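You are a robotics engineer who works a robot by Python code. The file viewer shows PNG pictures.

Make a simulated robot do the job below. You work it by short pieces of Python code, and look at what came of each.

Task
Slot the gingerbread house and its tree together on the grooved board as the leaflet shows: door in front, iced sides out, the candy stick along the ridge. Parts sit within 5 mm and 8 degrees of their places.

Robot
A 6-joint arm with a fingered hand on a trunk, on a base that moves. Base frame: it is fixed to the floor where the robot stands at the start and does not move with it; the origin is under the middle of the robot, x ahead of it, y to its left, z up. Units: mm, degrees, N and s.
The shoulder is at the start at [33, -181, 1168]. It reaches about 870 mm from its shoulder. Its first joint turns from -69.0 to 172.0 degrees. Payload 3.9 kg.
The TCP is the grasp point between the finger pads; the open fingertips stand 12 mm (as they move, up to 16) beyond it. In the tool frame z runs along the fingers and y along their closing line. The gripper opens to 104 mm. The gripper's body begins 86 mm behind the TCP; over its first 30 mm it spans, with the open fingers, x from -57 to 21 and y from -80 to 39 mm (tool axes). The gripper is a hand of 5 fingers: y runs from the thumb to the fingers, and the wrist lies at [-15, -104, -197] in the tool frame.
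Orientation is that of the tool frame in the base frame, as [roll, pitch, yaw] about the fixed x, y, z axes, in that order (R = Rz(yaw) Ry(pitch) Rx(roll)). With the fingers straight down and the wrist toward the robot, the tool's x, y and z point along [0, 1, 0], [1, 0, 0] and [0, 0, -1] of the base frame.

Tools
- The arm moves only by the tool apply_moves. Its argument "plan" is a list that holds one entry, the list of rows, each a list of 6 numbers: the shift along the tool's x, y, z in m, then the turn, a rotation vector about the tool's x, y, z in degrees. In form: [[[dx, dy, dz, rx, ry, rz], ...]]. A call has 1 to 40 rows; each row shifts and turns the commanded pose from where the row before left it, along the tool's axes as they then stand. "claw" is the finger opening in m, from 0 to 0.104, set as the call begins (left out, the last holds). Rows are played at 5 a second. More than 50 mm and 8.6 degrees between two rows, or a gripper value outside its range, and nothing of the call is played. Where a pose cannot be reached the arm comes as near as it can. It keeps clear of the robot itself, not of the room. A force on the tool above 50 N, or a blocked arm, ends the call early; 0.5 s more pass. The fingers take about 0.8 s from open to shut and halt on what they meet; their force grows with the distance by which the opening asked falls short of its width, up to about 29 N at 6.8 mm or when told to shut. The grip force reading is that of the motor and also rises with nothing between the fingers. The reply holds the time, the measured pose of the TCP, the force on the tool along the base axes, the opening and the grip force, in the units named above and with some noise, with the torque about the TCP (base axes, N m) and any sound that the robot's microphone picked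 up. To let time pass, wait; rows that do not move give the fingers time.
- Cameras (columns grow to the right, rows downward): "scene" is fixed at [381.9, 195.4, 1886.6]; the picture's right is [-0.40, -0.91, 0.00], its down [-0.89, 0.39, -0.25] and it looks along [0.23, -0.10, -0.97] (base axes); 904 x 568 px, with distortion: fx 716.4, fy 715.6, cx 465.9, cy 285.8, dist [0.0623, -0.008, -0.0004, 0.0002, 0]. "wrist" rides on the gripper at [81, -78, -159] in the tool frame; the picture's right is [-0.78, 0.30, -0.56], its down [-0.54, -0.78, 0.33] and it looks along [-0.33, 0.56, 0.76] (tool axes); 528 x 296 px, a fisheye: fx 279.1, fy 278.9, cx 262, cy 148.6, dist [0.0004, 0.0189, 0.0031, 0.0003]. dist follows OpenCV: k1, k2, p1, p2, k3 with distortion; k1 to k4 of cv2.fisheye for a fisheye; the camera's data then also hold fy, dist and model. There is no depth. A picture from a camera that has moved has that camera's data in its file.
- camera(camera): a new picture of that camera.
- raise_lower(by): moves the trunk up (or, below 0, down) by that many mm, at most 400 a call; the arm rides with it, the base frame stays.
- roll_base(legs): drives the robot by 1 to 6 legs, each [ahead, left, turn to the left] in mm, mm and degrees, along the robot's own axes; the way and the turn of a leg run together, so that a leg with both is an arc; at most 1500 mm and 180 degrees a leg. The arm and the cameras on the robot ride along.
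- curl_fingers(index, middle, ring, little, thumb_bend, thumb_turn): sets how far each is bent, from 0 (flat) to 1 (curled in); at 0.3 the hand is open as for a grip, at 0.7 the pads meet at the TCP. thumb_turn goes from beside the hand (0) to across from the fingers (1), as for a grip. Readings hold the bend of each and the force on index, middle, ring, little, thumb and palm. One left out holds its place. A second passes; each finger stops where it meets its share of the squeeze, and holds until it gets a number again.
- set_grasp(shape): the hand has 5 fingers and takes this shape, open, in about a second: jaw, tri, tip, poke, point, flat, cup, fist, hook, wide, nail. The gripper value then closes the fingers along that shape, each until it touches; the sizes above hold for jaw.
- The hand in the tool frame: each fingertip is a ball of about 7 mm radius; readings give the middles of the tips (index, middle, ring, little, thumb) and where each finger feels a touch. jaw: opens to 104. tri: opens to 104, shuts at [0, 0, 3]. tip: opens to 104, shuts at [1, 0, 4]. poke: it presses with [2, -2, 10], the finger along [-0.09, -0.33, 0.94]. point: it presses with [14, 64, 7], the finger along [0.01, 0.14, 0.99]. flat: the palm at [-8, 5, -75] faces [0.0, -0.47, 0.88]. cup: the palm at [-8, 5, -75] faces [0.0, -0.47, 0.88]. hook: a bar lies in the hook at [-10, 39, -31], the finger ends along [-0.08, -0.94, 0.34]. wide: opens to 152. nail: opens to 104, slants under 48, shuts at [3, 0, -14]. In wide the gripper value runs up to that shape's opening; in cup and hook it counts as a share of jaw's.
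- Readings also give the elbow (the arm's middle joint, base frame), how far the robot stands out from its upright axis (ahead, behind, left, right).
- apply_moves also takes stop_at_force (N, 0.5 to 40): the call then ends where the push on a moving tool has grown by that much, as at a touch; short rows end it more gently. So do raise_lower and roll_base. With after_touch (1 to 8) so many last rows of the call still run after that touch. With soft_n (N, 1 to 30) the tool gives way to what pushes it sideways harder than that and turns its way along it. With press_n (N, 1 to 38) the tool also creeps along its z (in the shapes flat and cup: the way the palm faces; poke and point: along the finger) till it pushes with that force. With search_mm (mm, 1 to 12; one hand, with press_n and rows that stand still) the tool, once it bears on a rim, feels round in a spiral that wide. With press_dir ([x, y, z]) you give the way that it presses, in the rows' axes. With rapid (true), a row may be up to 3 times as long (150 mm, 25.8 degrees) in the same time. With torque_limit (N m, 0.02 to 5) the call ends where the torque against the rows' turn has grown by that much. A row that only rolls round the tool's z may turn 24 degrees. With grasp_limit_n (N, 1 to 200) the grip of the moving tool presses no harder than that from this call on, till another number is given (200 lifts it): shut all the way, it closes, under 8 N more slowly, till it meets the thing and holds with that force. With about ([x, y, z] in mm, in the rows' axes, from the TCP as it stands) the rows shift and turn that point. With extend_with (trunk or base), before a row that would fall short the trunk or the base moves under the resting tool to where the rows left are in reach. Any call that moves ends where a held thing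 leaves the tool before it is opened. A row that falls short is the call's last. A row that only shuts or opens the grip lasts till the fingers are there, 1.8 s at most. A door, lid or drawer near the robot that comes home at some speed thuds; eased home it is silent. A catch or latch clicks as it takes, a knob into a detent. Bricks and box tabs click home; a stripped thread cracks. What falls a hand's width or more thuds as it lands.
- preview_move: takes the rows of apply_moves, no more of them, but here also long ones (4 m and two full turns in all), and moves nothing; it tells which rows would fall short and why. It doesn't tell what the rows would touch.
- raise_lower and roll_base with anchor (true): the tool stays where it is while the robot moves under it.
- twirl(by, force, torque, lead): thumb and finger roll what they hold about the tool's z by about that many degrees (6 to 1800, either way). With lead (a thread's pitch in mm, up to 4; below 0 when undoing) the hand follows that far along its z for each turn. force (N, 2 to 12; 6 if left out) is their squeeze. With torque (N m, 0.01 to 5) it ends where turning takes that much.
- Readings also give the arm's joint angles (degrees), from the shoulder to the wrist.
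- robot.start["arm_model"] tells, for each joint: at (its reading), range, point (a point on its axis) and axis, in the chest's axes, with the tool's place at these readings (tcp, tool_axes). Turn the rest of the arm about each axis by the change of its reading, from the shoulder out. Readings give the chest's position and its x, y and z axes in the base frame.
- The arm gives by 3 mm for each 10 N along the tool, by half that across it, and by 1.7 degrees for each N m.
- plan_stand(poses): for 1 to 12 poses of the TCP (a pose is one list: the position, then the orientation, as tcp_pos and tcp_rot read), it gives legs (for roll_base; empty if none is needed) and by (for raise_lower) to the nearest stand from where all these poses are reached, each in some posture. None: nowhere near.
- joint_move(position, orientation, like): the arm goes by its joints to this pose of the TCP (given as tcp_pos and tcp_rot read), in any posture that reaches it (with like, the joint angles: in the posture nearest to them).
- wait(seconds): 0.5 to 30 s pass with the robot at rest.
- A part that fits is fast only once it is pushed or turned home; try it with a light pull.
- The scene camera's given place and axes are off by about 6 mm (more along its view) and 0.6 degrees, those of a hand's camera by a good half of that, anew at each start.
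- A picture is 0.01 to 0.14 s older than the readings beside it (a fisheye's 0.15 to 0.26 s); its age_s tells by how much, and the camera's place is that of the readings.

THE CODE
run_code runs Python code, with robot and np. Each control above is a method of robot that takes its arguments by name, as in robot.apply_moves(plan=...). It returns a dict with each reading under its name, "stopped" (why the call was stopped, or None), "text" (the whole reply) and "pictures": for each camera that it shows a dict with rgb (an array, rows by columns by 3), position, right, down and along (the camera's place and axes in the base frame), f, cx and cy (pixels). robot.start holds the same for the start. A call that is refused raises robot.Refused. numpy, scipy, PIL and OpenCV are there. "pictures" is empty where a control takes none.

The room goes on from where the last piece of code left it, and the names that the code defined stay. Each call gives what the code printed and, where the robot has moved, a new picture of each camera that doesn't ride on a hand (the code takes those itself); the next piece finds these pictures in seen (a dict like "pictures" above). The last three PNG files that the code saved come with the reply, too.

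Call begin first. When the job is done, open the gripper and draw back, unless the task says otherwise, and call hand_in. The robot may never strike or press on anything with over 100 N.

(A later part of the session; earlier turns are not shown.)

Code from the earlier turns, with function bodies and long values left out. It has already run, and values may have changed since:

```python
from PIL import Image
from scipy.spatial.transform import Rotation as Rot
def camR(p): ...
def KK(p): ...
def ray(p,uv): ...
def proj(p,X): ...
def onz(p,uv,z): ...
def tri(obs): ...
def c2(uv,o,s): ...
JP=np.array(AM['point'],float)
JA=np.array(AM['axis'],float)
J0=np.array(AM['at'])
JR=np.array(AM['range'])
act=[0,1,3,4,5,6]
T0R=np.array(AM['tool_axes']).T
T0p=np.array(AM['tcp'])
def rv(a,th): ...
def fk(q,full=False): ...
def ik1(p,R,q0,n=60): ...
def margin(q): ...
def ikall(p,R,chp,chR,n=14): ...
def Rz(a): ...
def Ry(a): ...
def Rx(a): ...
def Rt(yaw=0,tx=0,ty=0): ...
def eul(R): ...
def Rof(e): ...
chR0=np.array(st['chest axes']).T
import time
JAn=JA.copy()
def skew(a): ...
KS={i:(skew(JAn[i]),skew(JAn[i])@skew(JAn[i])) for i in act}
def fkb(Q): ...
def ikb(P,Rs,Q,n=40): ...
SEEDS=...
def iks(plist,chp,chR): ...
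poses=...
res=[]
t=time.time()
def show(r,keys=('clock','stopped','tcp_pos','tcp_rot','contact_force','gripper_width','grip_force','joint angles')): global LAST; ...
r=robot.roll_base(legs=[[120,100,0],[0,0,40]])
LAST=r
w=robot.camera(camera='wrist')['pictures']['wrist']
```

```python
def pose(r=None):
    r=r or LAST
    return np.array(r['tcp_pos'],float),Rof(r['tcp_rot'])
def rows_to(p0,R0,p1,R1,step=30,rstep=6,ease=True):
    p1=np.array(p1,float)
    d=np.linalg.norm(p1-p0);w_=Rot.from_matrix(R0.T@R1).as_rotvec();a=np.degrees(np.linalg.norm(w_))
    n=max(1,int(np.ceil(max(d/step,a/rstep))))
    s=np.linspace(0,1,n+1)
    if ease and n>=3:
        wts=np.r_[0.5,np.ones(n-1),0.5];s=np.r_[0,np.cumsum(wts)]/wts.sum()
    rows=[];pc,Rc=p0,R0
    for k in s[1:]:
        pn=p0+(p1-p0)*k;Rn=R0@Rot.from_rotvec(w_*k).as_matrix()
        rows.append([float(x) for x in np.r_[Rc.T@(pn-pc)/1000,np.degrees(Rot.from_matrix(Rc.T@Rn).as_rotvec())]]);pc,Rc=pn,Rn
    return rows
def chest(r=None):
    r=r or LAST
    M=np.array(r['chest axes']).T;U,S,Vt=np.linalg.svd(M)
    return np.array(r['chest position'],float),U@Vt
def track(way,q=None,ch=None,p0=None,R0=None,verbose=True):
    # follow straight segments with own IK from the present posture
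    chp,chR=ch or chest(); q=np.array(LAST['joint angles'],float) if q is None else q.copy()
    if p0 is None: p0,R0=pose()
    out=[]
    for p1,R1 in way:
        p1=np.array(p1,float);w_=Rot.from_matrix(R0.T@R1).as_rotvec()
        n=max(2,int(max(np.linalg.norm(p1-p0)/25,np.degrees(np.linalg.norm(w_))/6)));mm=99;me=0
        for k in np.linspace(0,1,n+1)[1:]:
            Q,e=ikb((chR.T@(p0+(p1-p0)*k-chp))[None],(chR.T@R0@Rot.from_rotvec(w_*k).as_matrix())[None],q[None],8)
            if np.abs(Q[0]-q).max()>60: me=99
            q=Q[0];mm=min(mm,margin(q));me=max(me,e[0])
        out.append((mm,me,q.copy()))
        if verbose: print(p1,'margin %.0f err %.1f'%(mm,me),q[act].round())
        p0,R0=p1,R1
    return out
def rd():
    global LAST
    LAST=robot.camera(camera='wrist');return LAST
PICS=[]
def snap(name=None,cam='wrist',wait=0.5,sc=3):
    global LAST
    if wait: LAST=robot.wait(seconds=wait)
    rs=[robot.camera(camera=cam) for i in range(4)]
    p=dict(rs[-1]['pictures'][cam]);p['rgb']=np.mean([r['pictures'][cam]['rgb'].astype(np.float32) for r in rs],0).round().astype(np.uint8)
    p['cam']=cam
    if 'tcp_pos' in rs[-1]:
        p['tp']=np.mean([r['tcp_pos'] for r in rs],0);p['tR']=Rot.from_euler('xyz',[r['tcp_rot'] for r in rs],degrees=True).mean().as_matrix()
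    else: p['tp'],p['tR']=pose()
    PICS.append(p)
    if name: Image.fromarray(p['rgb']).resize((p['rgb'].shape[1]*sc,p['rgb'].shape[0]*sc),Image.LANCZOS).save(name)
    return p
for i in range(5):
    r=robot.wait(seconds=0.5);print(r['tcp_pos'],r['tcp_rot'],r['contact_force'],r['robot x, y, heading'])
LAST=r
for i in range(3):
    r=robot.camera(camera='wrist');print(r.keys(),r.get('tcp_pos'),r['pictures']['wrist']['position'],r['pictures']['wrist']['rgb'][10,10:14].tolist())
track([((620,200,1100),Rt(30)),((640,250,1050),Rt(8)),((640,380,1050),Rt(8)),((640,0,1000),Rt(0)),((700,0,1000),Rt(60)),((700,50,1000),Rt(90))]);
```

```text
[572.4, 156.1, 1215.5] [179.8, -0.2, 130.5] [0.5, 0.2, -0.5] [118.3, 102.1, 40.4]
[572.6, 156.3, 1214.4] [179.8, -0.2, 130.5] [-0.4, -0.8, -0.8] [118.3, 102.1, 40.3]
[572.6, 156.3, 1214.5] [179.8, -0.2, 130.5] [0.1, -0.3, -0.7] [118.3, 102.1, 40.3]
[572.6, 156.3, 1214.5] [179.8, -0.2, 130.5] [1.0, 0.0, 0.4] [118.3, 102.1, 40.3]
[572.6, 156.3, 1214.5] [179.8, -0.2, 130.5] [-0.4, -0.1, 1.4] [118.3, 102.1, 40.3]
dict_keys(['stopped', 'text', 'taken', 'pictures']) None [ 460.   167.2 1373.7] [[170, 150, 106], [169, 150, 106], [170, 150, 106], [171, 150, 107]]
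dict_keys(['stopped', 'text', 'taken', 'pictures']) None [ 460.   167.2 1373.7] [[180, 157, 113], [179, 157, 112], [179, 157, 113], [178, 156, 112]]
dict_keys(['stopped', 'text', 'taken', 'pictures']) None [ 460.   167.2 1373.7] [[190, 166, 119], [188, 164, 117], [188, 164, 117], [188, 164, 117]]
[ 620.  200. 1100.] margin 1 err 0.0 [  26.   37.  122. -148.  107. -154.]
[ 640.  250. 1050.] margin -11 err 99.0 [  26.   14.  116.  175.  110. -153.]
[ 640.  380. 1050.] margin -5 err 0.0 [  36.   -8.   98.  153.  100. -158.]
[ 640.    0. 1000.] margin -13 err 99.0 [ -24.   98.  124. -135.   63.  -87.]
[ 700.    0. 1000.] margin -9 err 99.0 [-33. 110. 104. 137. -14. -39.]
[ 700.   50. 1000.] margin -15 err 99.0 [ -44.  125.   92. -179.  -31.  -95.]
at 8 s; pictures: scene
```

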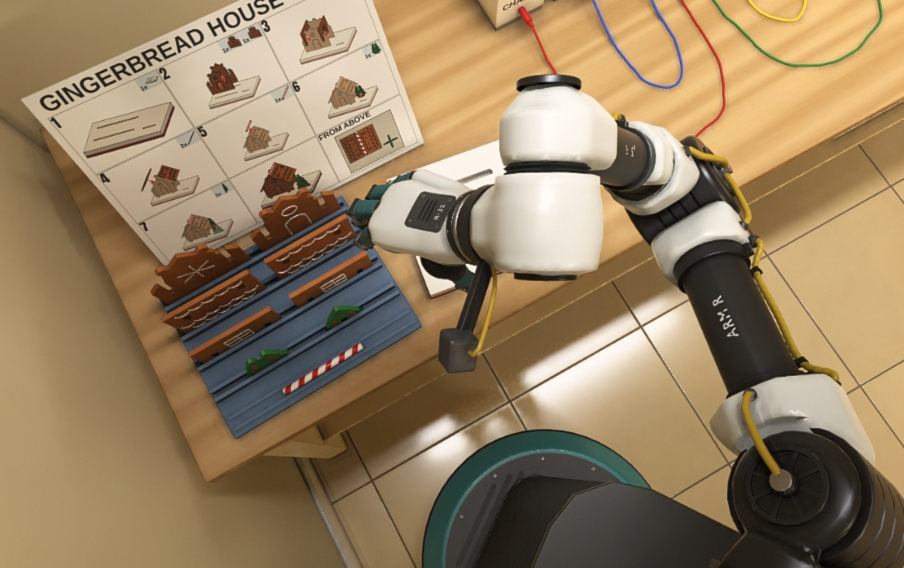

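```python
def lst(pl,ch=None,mmin=-10):
    chp,chR=ch or chest()
    Q,M=iks(list(pl.values()),chp,chR)
    for n,q,m in zip(pl,Q,M):
        o=[]
        for i in np.argsort(-m):
            if m[i]>mmin and not any(np.abs(q[i]-x).max()<3 for x,_ in o): o.append((q[i],m[i]))
        print(n,[(x[act].round().astype(int).tolist(),int(mm)) for x,mm in o])
SEEDS=np.array([[a,b,0,c,d,e,0] for a,b in((40,10),(20,70),(100,60),(-20,40)) for c in (80,) for d in (-135,-45,45,135) for e in (-80,80)],float)
pl=dict(poses);pl['now']=pose();pl['v1']=((640,250,1050),Rt(8));pl['v2']=((640,0,1000),Rt(0));pl['v3']=((640,200,1150),Rt(10))
lst(pl)
```

```text
door [([39, 4, 67, -15, -74, 31], 27)]
star [([56, -8, 33, -30, -62, 45], 15), ([55, 4, 45, 163, 68, -148], 0)]
front [([-1, 32, 119, 4, -92, 53], 22), ([-51, 116, 123, 24, -54, 133], 15), ([0, 62, 112, -150, 82, -118], 14), ([-52, 143, 109, -135, 36, -43], 3)]
back180 []
wall+90 [([9, 55, 92, 81, -74, -46], 41), ([13, 54, 66, -93, 74, 109], 40), ([-62, 118, 84, 22, 32, 56], 3)]
wall-90 [([34, 15, 69, -22, -123, 114], -7)]
stick [([13, -5, 98, 156, 79, -150], 8), ([14, -22, 84, -43, -68, 37], 1)]
wallrk [([37, -16, 62, -37, -71, 42], 7), ([36, -3, 75, 158, 79, -149], 5)]
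tree []
now [([-3, 137, 125, -80, 32, -133], 10), ([41, 51, 126, -121, 115, -149], 0), ([0, 127, 147, 68, -43, 80], -3)]
v1 [([26, -13, 109, -33, -100, 19], 9)]
v2 []
v3 [([37, -5, 118, -27, -120, 12], -4), ([37, 29, 121, -167, 124, -149], -9)]
at 8 s; pictures: none, as the robot has not moved
```

```python
lst({'a':((620,150,1150),Rt(20)),'b':((620,150,1150),Rt(40)),'c':((600,150,1150),Rt(40,20)),'d':((640,200,1150),Rt(30,15))})
def jm(p,R,like):
    global LAST
    like=list(like)
    if len(like)==6: like.insert(2,0)
    r=robot.joint_move(position=[float(x) for x in p],orientation=[float(x) for x in eul(R)],like=[float(x) for x in like]);show(r);return r
try:
    jm((620,170,1150),Rt(30,15),[30,20,110,-10,-100,20])
except robot.Refused as e: print(e)
```

```text
a [([-18, 130, 142, 50, -49, 110], 1), ([31, 49, 125, -139, 114, -140], 1), ([-20, 151, 121, -99, 27, -89], -4)]
b [([27, 59, 121, -123, 96, -154], 18), ([-16, 133, 119, -92, 26, -127], 13), ([-14, 116, 140, 53, -45, 79], 3), ([26, 29, 138, 33, -120, 24], -5)]
c [([-23, 141, 109, -54, 36, -159], 5)]
d [([-30, 151, 102, -47, 29, -151], -4)]
{'clock': 13.1, 'stopped': None, 'tcp_pos': [619.5, 169.9, 1150.5], 'tcp_rot': [-164.7, -0.1, 119.8], 'contact_force': [-0.9, -0.5, 0.0], 'gripper_width': 103.6, 'grip_force': 0.1, 'joint angles': [-25.2, 146.4, 0.0, 108.5, -57.9, 31.0, -142.9]}
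at 13 s; pictures: scene
```

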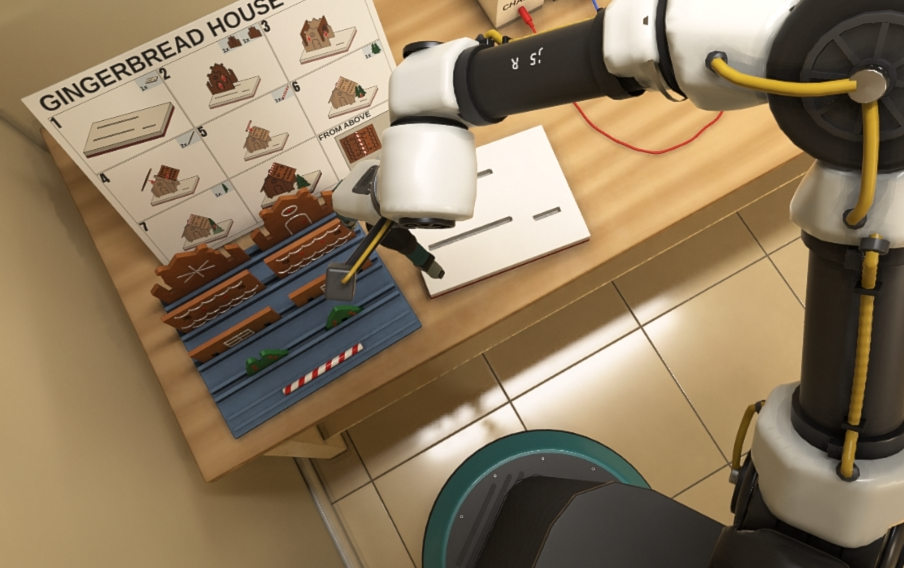

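```python
w=snap('c.png')
lst({'a':((660,170,1150),Rt(20,-15)),'b':((680,170,1130),Rt(25,-25)),'c':((650,150,1150),Rt(30,-20)),'d':((700,200,1100),Rt(20,0)),'e':((700,200,1100),Rt(20,-15))})
```

```text
a [([24, 50, 128, -150, 98, -140], 13), ([25, 6, 132, -11, -107, 13], 8), ([-28, 127, 139, 23, -57, 124], 5)]
b [([12, 60, 129, -154, 76, -133], 10), ([12, 15, 134, -4, -87, 19], 10), ([-36, 118, 135, 0, -60, 126], 9)]
c [([11, 76, 131, -138, 71, -127], 12), ([12, 27, 142, 11, -96, 26], 2), ([-22, 98, 142, 14, -60, 96], 1), ([-23, 152, 136, -162, 42, -36], -5)]
d [([32, 36, 108, -156, 103, -156], 7), ([32, 8, 112, -4, -108, 16], 6), ([-38, 146, 121, 41, -30, 125], 1)]
e [([22, 6, 120, -11, -92, 15], 22), ([-41, 140, 126, 15, -48, 141], 7), ([22, 40, 119, -161, 90, -149], 3)]
at 14 s; pictures: scene, c.png
```

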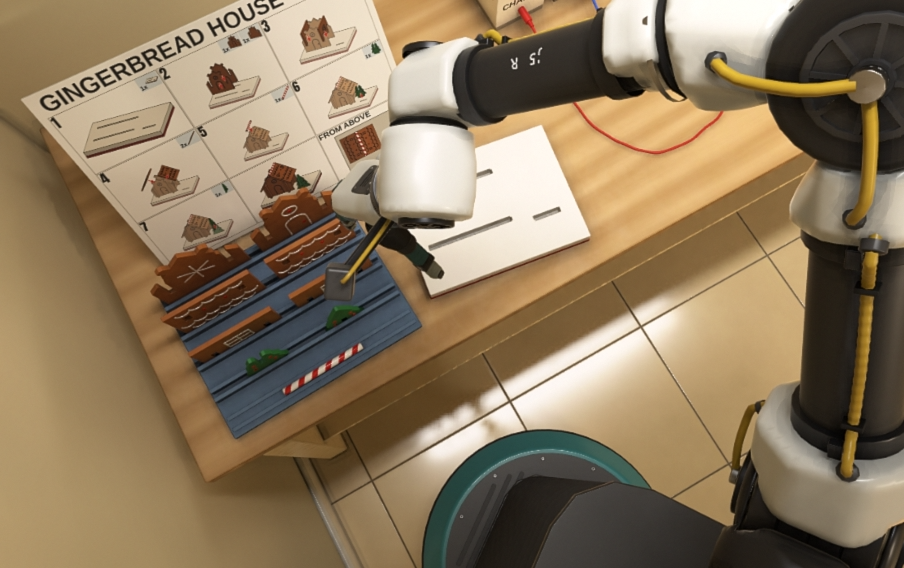

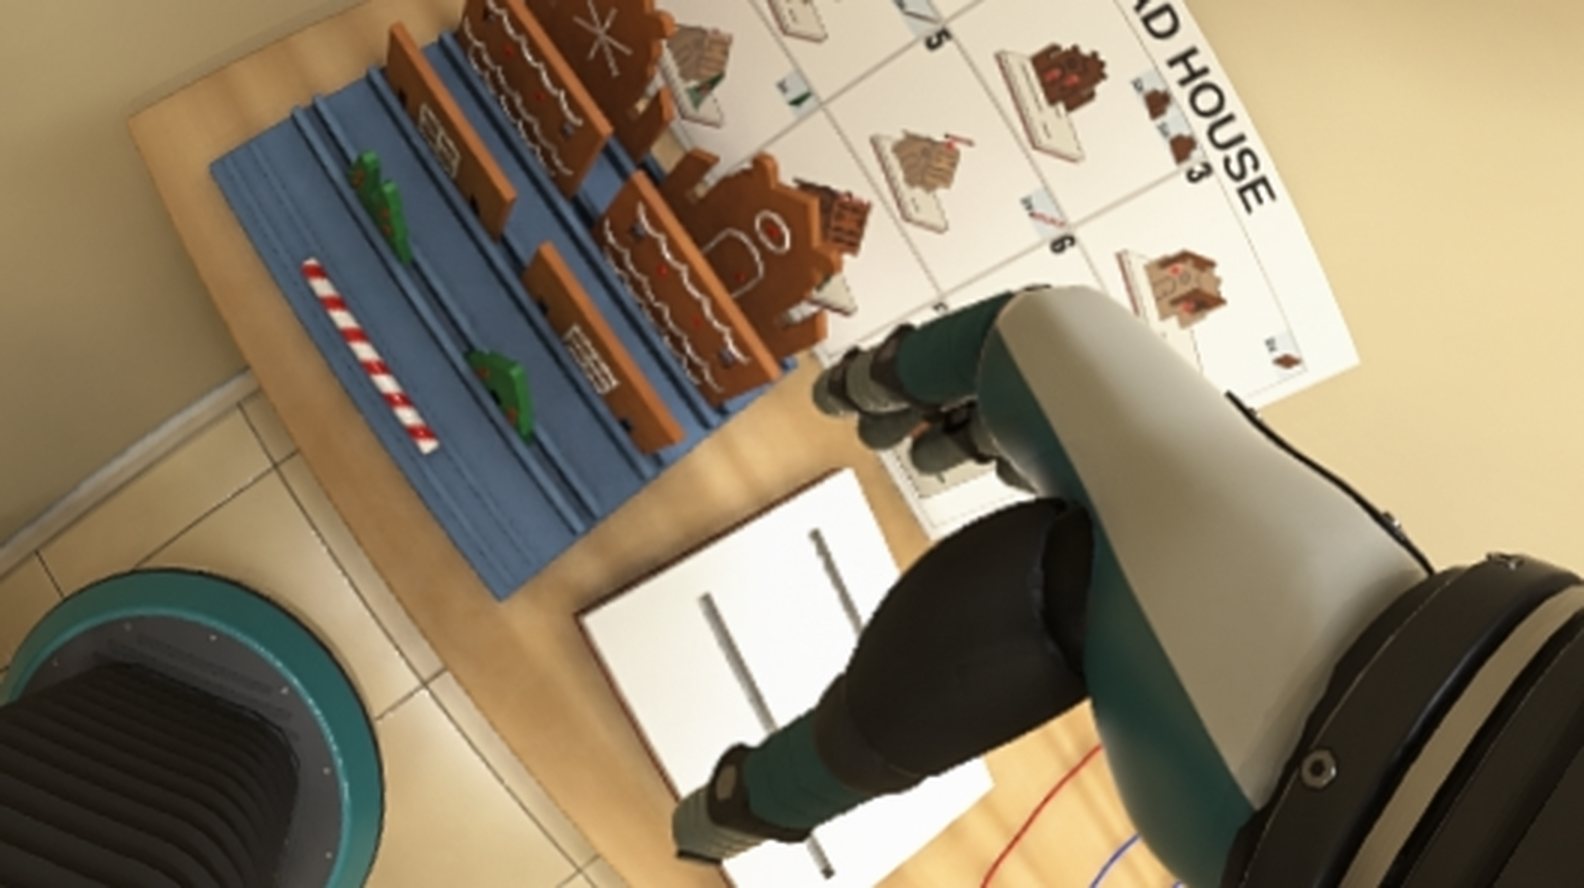

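```python
def fkw(q,ch=None):
    chp,chR=ch or chest();p_,R_,pts,ax=fk(q,True)
    return chR@p_+chp,chR@R_,pts@chR.T+chp
q0=np.array(LAST['joint angles']);q1=np.array([25,6,0,132,-11,-107,13.])
for k in np.linspace(0,1,7):
    a,b,c=fkw(q0+(q1-q0)*k);print(a.round(),c[2].round(),c[4].round())
try:
    jm((660,170,1150),Rt(20,-15),q1)
except robot.Refused as e: print(e)
r=robot.set_grasp(shape='tip');print(r['text']);LAST=r
w=snap('c.png')
```

```text
[ 617.  172. 1152.] [ 475.  -78. 1562.] [ 582.  135. 1370.]
[ 639.  254. 1251.] [ 487. -191. 1489.] [ 593.   72. 1372.]
[ 699.  225. 1387.] [ 486. -256. 1375.] [ 592.   31. 1356.]
[ 762.  107. 1433.] [ 476. -258. 1246.] [ 583.   17. 1332.]
[ 790.   20. 1350.] [ 460. -195. 1132.] [ 570.   30. 1311.]
[ 757.   50. 1221.] [ 435.  -84. 1057.] [ 550.   62. 1304.]
[ 659.  171. 1152.] [ 394.   49. 1039.] [ 522.  105. 1316.]
{'clock': 20.2, 'stopped': None, 'tcp_pos': [660.2, 169.0, 1149.4], 'tcp_rot': [165.0, 0.2, 109.9], 'contact_force': [-0.9, 0.8, 0.0], 'gripper_width': 103.6, 'grip_force': 0.0, 'joint angles': [-27.4, 128.5, 0.0, 139.2, 23.3, -57.0, 125.4]}
clock: 21.1
tcp_pos: [660.2, 168.8, 1149.4]
tcp_rot: [165.0, 0.2, 109.9]
contact_force: [0.3, -0.2, -0.3]
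moment: [0.02, -0.02, -0.01]
gripper_width: 103.2
grip_force: 0.0
shape: tip
bend: [0.31, 0.92, 0.93, 0.93, 0.3, 0.97]
finger forces: [0.1, 0.0, 0.0, 0.0, 0.0, 0.1]
fingertips: [[-0.1, 57.4, 3.1], [-9.6, -4.1, -45.7], [-24.6, -7.4, -52.3], [-36.4, -9.0, -56.3], [-0.3, -58.7, 2.5]]
joint angles: [-27.4, 128.6, 0.0, 139.2, 23.4, -57.1, 125.4]
elbow: [506.2, -150.8, 1495.8]
trunk travel left (down, up): [-427.0, 30.0]
robot x, y, heading: [118.3, 102.1, 40.3]
stands out: [522.0, 304.0, 284.0, 525.0]
chest position: [100.8, 77.3, 1324.4]
chest axes: [[0.7611, 0.6487, -0.0035], [-0.6487, 0.7611, 0.0032], [0.0047, -0.0002, 1.0]]
at 22 s; pictures: scene, c.png
```

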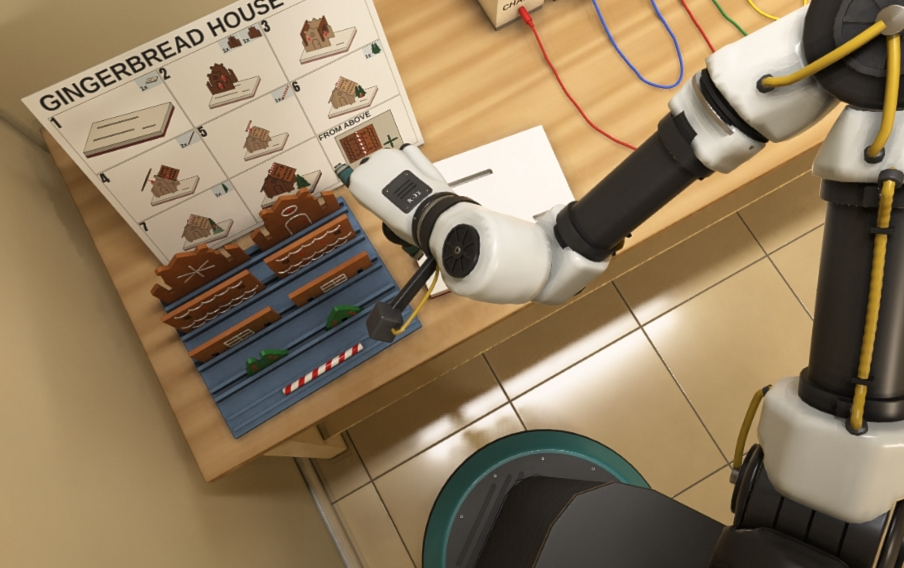

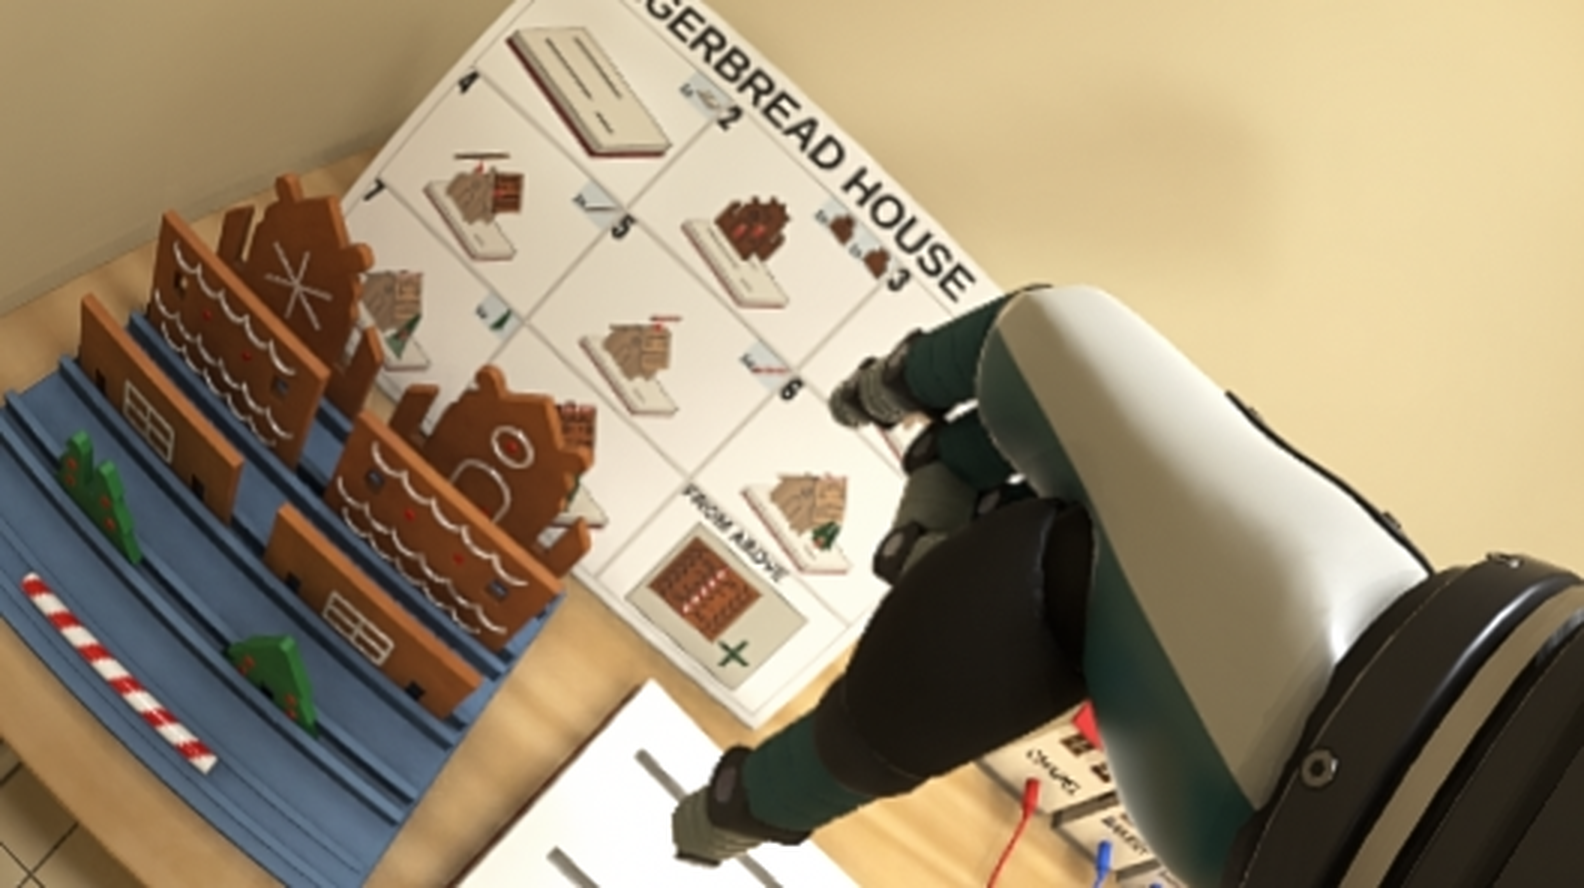

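```python
lst({'a':((720,80,1080),Rt(10,-10)),'b':((720,100,1060),Rt(15,-10)),'c':((720,100,1080),Rt(25,-15)),'d':((740,100,1050),Rt(10,0))})
q0=np.array(LAST['joint angles'])
Q,M=iks([((720,100,1060),Rt(15,-10))],*chest())
c=[q for q,m in zip(Q[0],M[0]) if m>0 and q[1]<80 and q[5]<0][0];q1=c;print(q1)
for k in np.linspace(0,1,7):
    a,b,c=fkw(q0+(q1-q0)*k);print(a.round(),c[2].round(),c[4].round())
```

```text
a [([7, 72, 116, -142, 77, -124], 22), ([7, 40, 126, 11, -92, 45], 17), ([-31, 104, 129, 24, -59, 107], 15), ([-32, 135, 115, -136, 39, -63], 11)]
b [([7, 35, 124, 10, -88, 38], 20), ([7, 66, 114, -144, 74, -132], 19), ([-38, 111, 125, 18, -51, 115], 18), ([-39, 143, 115, -146, 35, -50], 4)]
c [([-1, 81, 115, -137, 55, -128], 26), ([-29, 94, 127, 14, -49, 92], 17), ([-2, 52, 128, 20, -73, 45], 16), ([-30, 130, 118, -154, 35, -63], 9)]
d [([-40, 123, 118, 37, -41, 115], 23), ([18, 55, 104, -145, 87, -142], 19), ([18, 31, 113, 12, -98, 35], 16), ([-41, 140, 99, -110, 25, -85], 6)]
[  7.02  34.7    0.   123.81   9.93 -88.2   38.11]
[ 657.  172. 1153.] [ 506. -151. 1494.] [ 519.  106. 1316.]
[ 700.  138. 1178.] [ 501. -216. 1434.] [ 544.   74. 1325.]
[ 731.  100. 1184.] [ 489. -256. 1357.] [ 564.   45. 1322.]
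[ 748.   69. 1169.] [ 473. -268. 1273.] [ 578.   24. 1307.]
[ 752.   54. 1138.] [ 456. -251. 1189.] [ 587.   16. 1285.]
[ 742.   64. 1098.] [ 437. -205. 1115.] [ 592.   24. 1259.]
[ 720.  100. 1060.] [ 415. -136. 1059.] [ 592.   50. 1236.]
at 22 s; pictures: none, as the robot has not moved
```

```python
try:
    jm((720,100,1060),Rt(15,-10),q1)
except robot.Refused as e: print(e)
w=snap('c.png')
```

```text
{'clock': 25.8, 'stopped': None, 'tcp_pos': [718.7, 97.9, 1060.1], 'tcp_rot': [169.9, 0.1, 105.2], 'contact_force': [0.0, -0.2, 0.4], 'gripper_width': 104.0, 'grip_force': 0.1, 'joint angles': [7.2, 34.3, 0.0, 124.7, 9.5, -89.1, 37.7]}
at 26 s; pictures: scene, c.png
```

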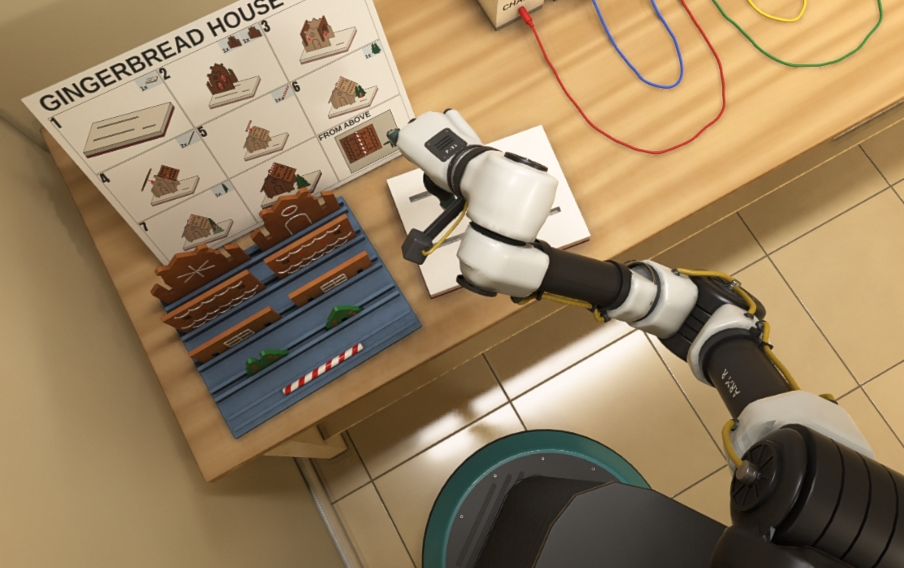

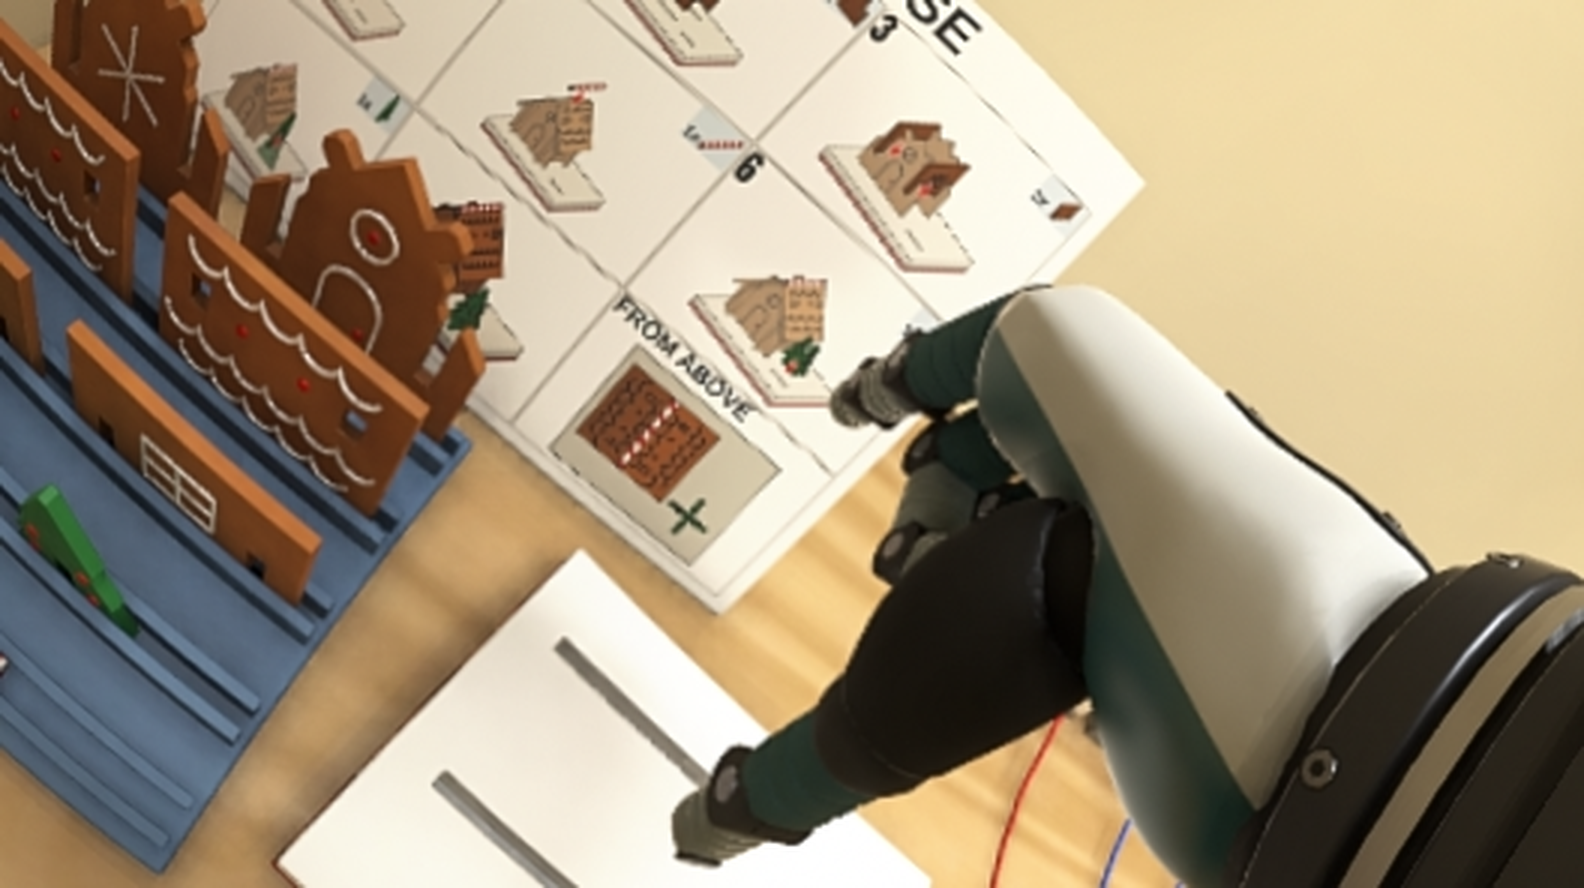

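```python
def go(p,R=None,step=30,rstep=6,hold=1,check=True,quiet=False,**kw):
    global LAST
    p0,R0=pose()
    if R is None: R=R0
    if check:
        m,e,q=track([(p,R)],verbose=False)[0]
        if m<0 or e>3: raise RuntimeError('path: margin %.0f err %.1f q %s'%(m,e,q.round()))
    rows=rows_to(p0,R0,p,R,step,rstep)+[[0]*6]*hold
    while rows:
        r=robot.apply_moves(plan=[rows[:40]],**kw);rows=rows[40:];LAST=r
        if r['stopped']: print('STOPPED',r['text']);return r
    if not quiet: show(r)
    return r
views=[((720,200,1040),Rt(10,-10)),((710,320,1040),Rt(10,-10)),((660,280,1020),Rt(25,-10)),((650,160,990),Rt(40,-10)),((700,100,980),Rt(60,-5)),((720,0,950),Rt(30,0)),((700,-50,950),Rt(55,0)),((720,-30,960),Rt(90,0)),((740,100,1020),Rt(90,0))]
track(views);
```

```text
[ 720.  200. 1040.] margin 23 err 0.0 [ 21.   4. 108. -18. -88.  24.]
[ 710.  320. 1040.] margin 10 err 0.0 [ 32. -13.  89. -35. -79.  26.]
[ 660.  280. 1020.] margin 11 err 0.0 [ 19. -11. 109. -21. -81.   9.]
[650. 160. 990.] margin 18 err 0.0 [ -2.  24. 126.  16. -76.  15.]
[700. 100. 980.] margin 20 err 0.0 [ -6.  57. 115.  56. -56.   2.]
[720.   0. 950.] margin 28 err 16.7 [-37.  85. 113.  32. -33.  64.]
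[700. -50. 950.] margin 15 err 98.5 [-38.  95. 111.  89. -18.  -2.]
[720. -30. 960.] margin -13 err 99.0 [ -51.  117.   79. -177.  -41. -106.]
[ 740.  100. 1020.] margin -9 err 0.0 [ -54.  139.   77. -157.  -41. -103.]
at 26 s; pictures: none, as the robot has not moved
```

```python
for i,(p_,R_) in enumerate(views[:3]):
    go(p_,R_);snap('abc'[i]+'.png')
print(len(PICS))
```

```text
{'clock': 27.9, 'stopped': None, 'tcp_pos': [721.1, 201.3, 1040.2], 'tcp_rot': [170.1, 0.3, 100.1], 'contact_force': [-0.2, -0.5, 0.0], 'gripper_width': 104.0, 'grip_force': 0.1, 'joint angles': [22.0, 3.2, 0.0, 108.2, -19.0, -87.9, 23.6]}
{'clock': 29.7, 'stopped': None, 'tcp_pos': [711.3, 320.9, 1040.7], 'tcp_rot': [169.9, 0.0, 99.6], 'contact_force': [0.2, 0.5, 0.3], 'gripper_width': 104.0, 'grip_force': 0.0, 'joint angles': [31.8, -13.3, 0.0, 89.6, -35.8, -79.4, 26.7]}
{'clock': 30.9, 'stopped': None, 'tcp_pos': [703.4, 315.4, 1038.4], 'tcp_rot': [170.1, -0.3, 101.8], 'contact_force': [-0.8, -0.3, 0.0], 'gripper_width': 104.0, 'grip_force': 0.0, 'joint angles': [29.9, -13.3, 0.0, 92.8, -33.9, -79.5, 23.9]}
6
at 31 s; pictures: scene, a.png, b.png, c.png
```

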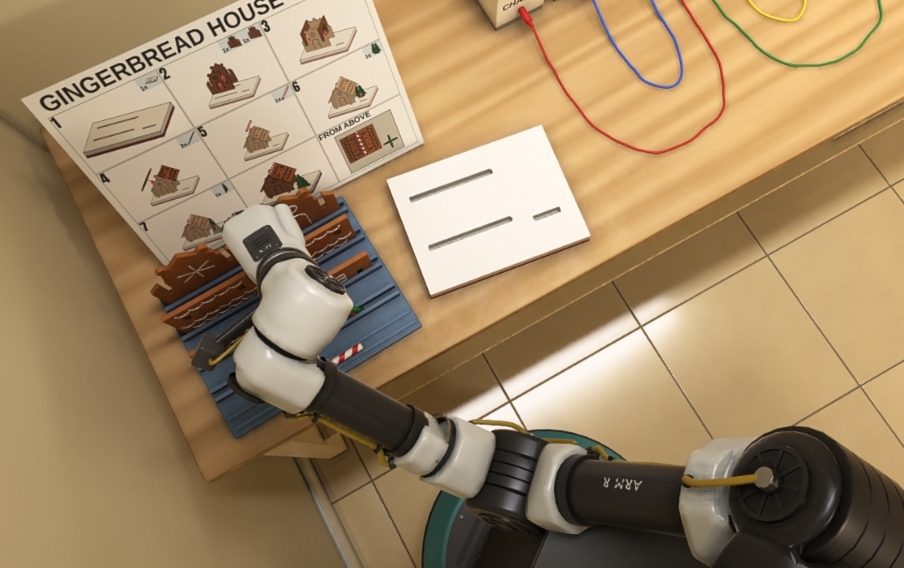

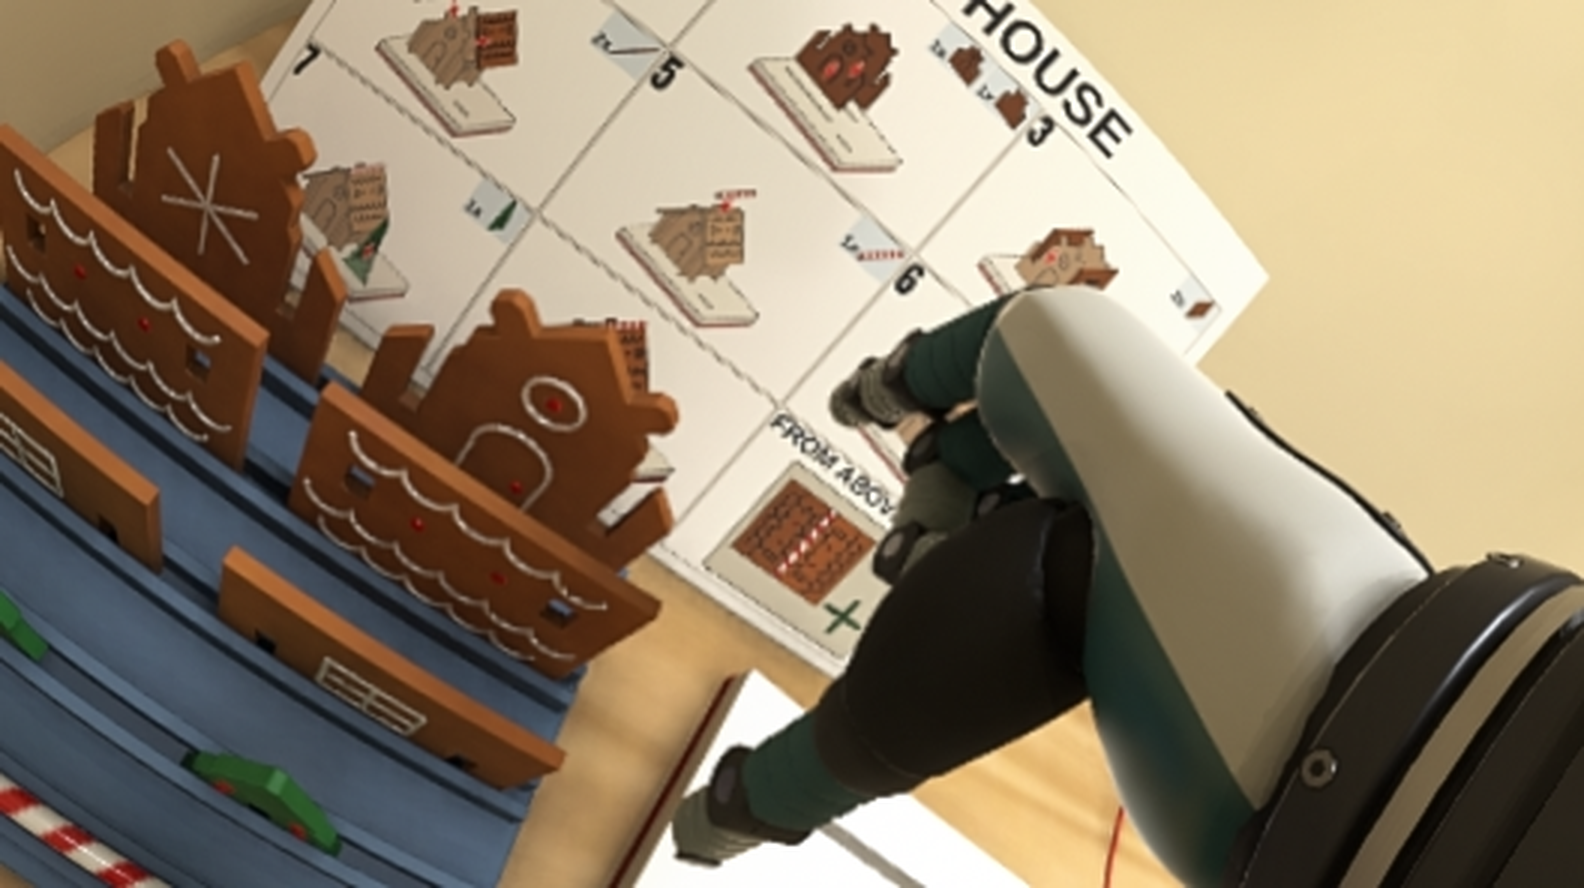

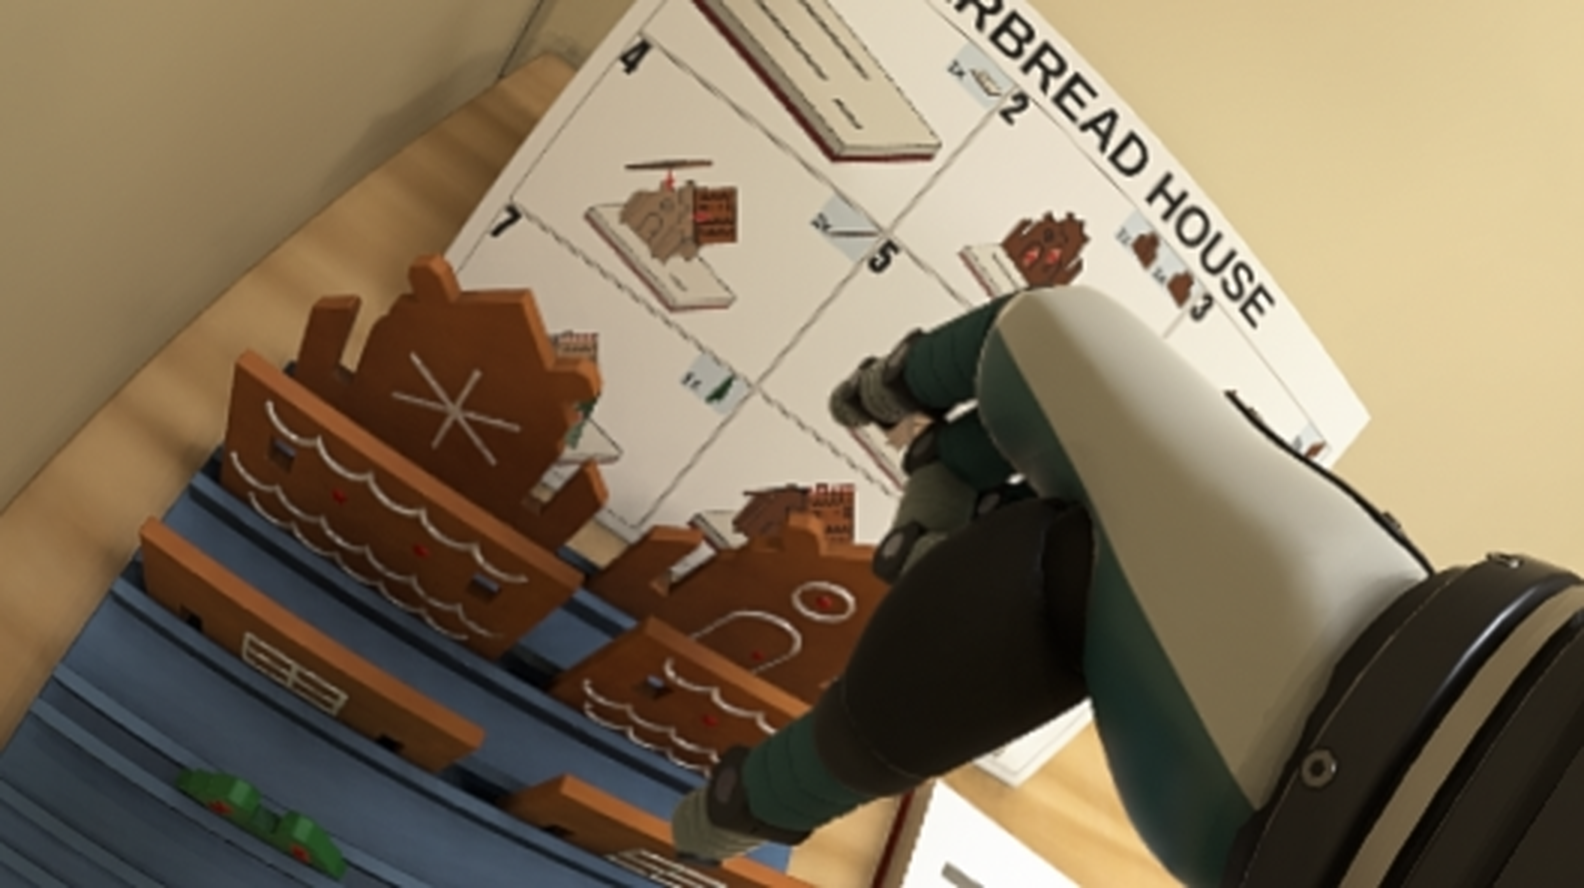

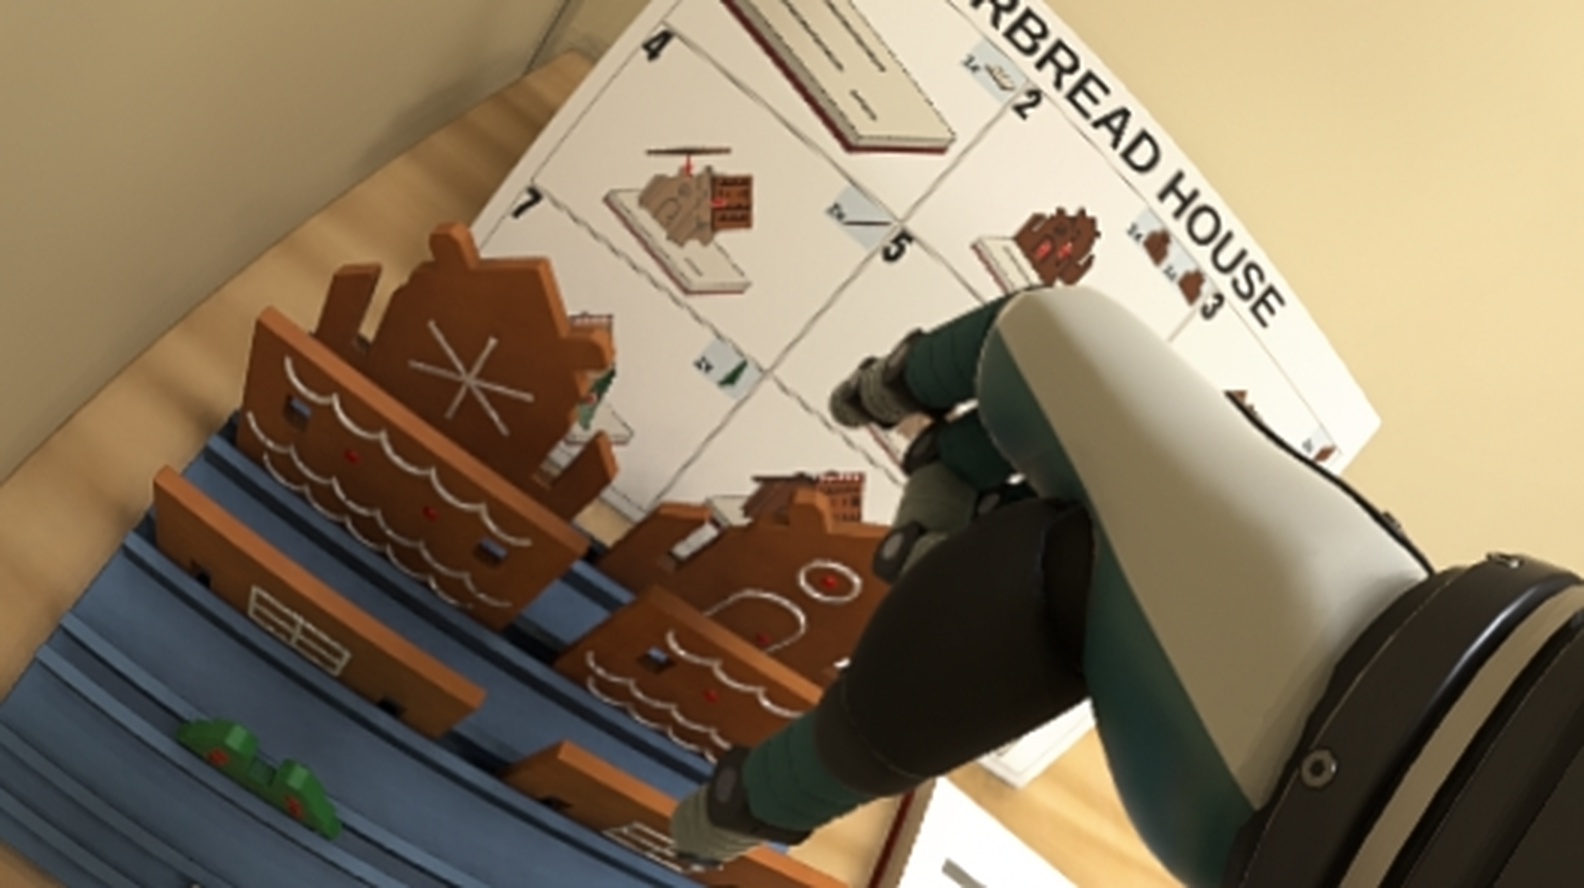

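```python
print(LAST['text'])
def prev(way):
    p0,R0=pose();rows=[]
    for p1,R1 in way:
        rows+=rows_to(p0,R0,p1,R1,45,8,False);p0,R0=np.array(p1,float),R1
    return robot.preview_move(plan=[rows[:40]])
r=prev([views[2]]);print(r)
r=prev([((700,180,1020),Rt(25,-10))]);print(r)
```

```text
clock: 31.4
tcp_pos: [703.6, 315.1, 1038.9]
tcp_rot: [170.1, -0.3, 101.8]
contact_force: [-0.6, 0.8, -0.3]
mean force: [0.24, 0.03, 0.26]
moment: [0.03, 0.0, 0.01]
gripper_width: 104.0
grip_force: 0.0
shape: tip
bend: [0.3, 0.93, 0.95, 0.96, 0.3, 0.97]
finger forces: [0.0, 0.1, 0.0, 0.1, 0.0, 0.1]
fingertips: [[-0.1, 57.9, 1.4], [-9.1, -3.3, -46.4], [-24.8, -6.9, -55.3], [-36.4, -8.0, -60.4], [0.6, -60.0, 1.2]]
joint angles: [29.9, -13.2, 0.0, 92.9, -33.9, -79.6, 23.8]
elbow: [339.2, 145.9, 1062.9]
trunk travel left (down, up): [-427.0, 30.0]
robot x, y, heading: [118.3, 102.1, 40.3]
stands out: [647.0, 304.0, 284.0, 284.0]
chest position: [99.2, 78.9, 1322.5]
chest axes: [[0.7611, 0.6487, -0.0044], [-0.6487, 0.7611, 0.0015], [0.0044, 0.0017, 1.0]]
{'stopped': None, 'text': "would fall short: row 1, 2 (row 1: the arm would meet the robot's body; short by 28.0 mm and 6.0 degrees; the last pose is in reach with the trunk moved by -100.0 mm; with extend_with the robot looks for a place from which the rows are in reach)\nfingertips at the last pose, as now bent (base frame): [[713.0, 304.0, 1028.0], [655.0, 267.0, 1065.0], [657.0, 250.0, 1072.0], [660.0, 239.0, 1078.0], [608.0, 255.0, 1007.0]]", 'would fall short': "row 1, 2 (row 1: the arm would meet the robot's body; short by 28.0 mm and 6.0 degrees; the last pose is in reach with the trunk moved by -100.0 mm; with extend_with the robot looks for a place from which the rows are in reach)", 'fingertips at the last pose, as now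 bent (base frame)': [[713.0, 304.0, 1028.0], [655.0, 267.0, 1065.0], [657.0, 250.0, 1072.0], [660.0, 239.0, 1078.0], [608.0, 255.0, 1007.0]], 'pictures': {}}
{'stopped': None, 'text': 'every row is in reach\nfingertips at the last pose, as now bent (base frame): [[754.0, 204.0, 1028.0], [695.0, 167.0, 1066.0], [697.0, 150.0, 1073.0], [700.0, 139.0, 1079.0], [649.0, 155.0, 1007.0]]', 'every row is in reach': '', 'fingertips at the last pose, as now bent (base frame)': [[754.0, 204.0, 1028.0], [695.0, 167.0, 1066.0], [697.0, 150.0, 1073.0], [700.0, 139.0, 1079.0], [649.0, 155.0, 1007.0]], 'pictures': {}}
at 31 s; pictures: scene
```

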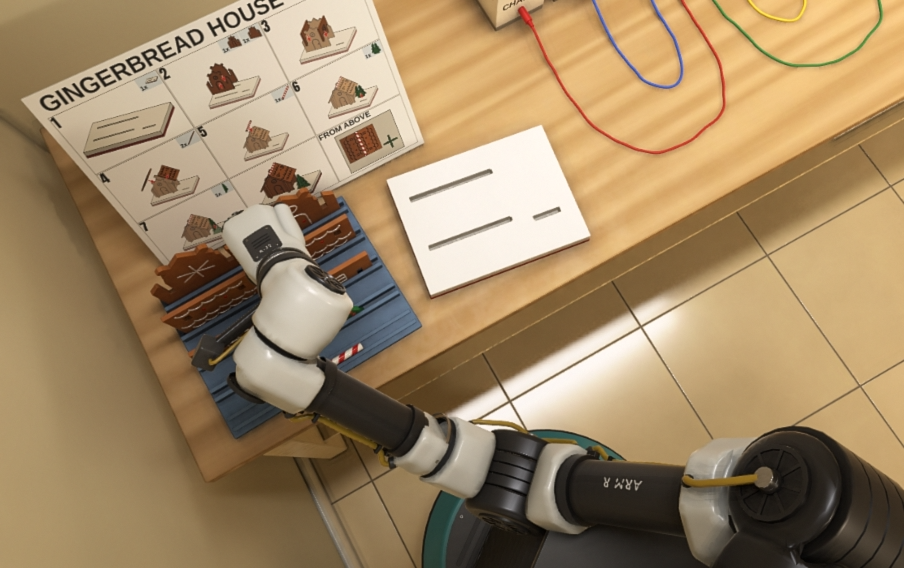

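```python
def go(p,R=None,step=30,rstep=6,hold=1,check=True,quiet=False,**kw):
    global LAST
    p0,R0=pose()
    if R is None: R=R0
    if check:
        m,e,q=track([(p,R)],verbose=False)[0]
        if m<0 or e>3: raise RuntimeError('path: margin %.0f err %.1f q %s'%(m,e,q.round()))
        pv=prev([(p,R)])
        if 'would fall short' in pv: raise RuntimeError(pv['text'])
    rows=rows_to(p0,R0,p,R,step,rstep)+[[0]*6]*hold
    while rows:
        r=robot.apply_moves(plan=[rows[:40]],**kw);rows=rows[40:];LAST=r
        if r['stopped']: print('STOPPED',r['text']);return r
    if not quiet: show(r)
    return r
go((680,200,1020),Rt(35,-10));snap('a.png')
go((650,140,990),Rt(45,-10));snap('b.png')
go((700,100,980),Rt(60,-5));snap('c.png')
```

```text
{'clock': 33.2, 'stopped': None, 'tcp_pos': [680.4, 197.9, 1020.1], 'tcp_rot': [170.1, 0.4, 125.0], 'contact_force': [0.1, 0.6, 0.0], 'gripper_width': 104.0, 'grip_force': 0.2, 'joint angles': [11.8, 12.0, 0.0, 120.0, 5.5, -84.8, 9.7]}
{'clock': 35.7, 'stopped': None, 'tcp_pos': [652.0, 141.3, 989.5], 'tcp_rot': [169.8, -0.2, 135.3], 'contact_force': [0.2, 0.3, 0.0], 'gripper_width': 104.0, 'grip_force': 0.1, 'joint angles': [-6.7, 34.8, 0.0, 128.0, 24.4, -68.8, 17.5]}
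{'clock': 37.4, 'stopped': None, 'tcp_pos': [700.0, 101.4, 979.3], 'tcp_rot': [174.8, -0.1, 150.2], 'contact_force': [-0.6, -0.7, -0.3], 'gripper_width': 104.0, 'grip_force': 0.0, 'joint angles': [-6.0, 56.2, 0.0, 116.2, 55.0, -56.3, 2.4]}
at 38 s; pictures: scene, a.png, b.png, c.png
```

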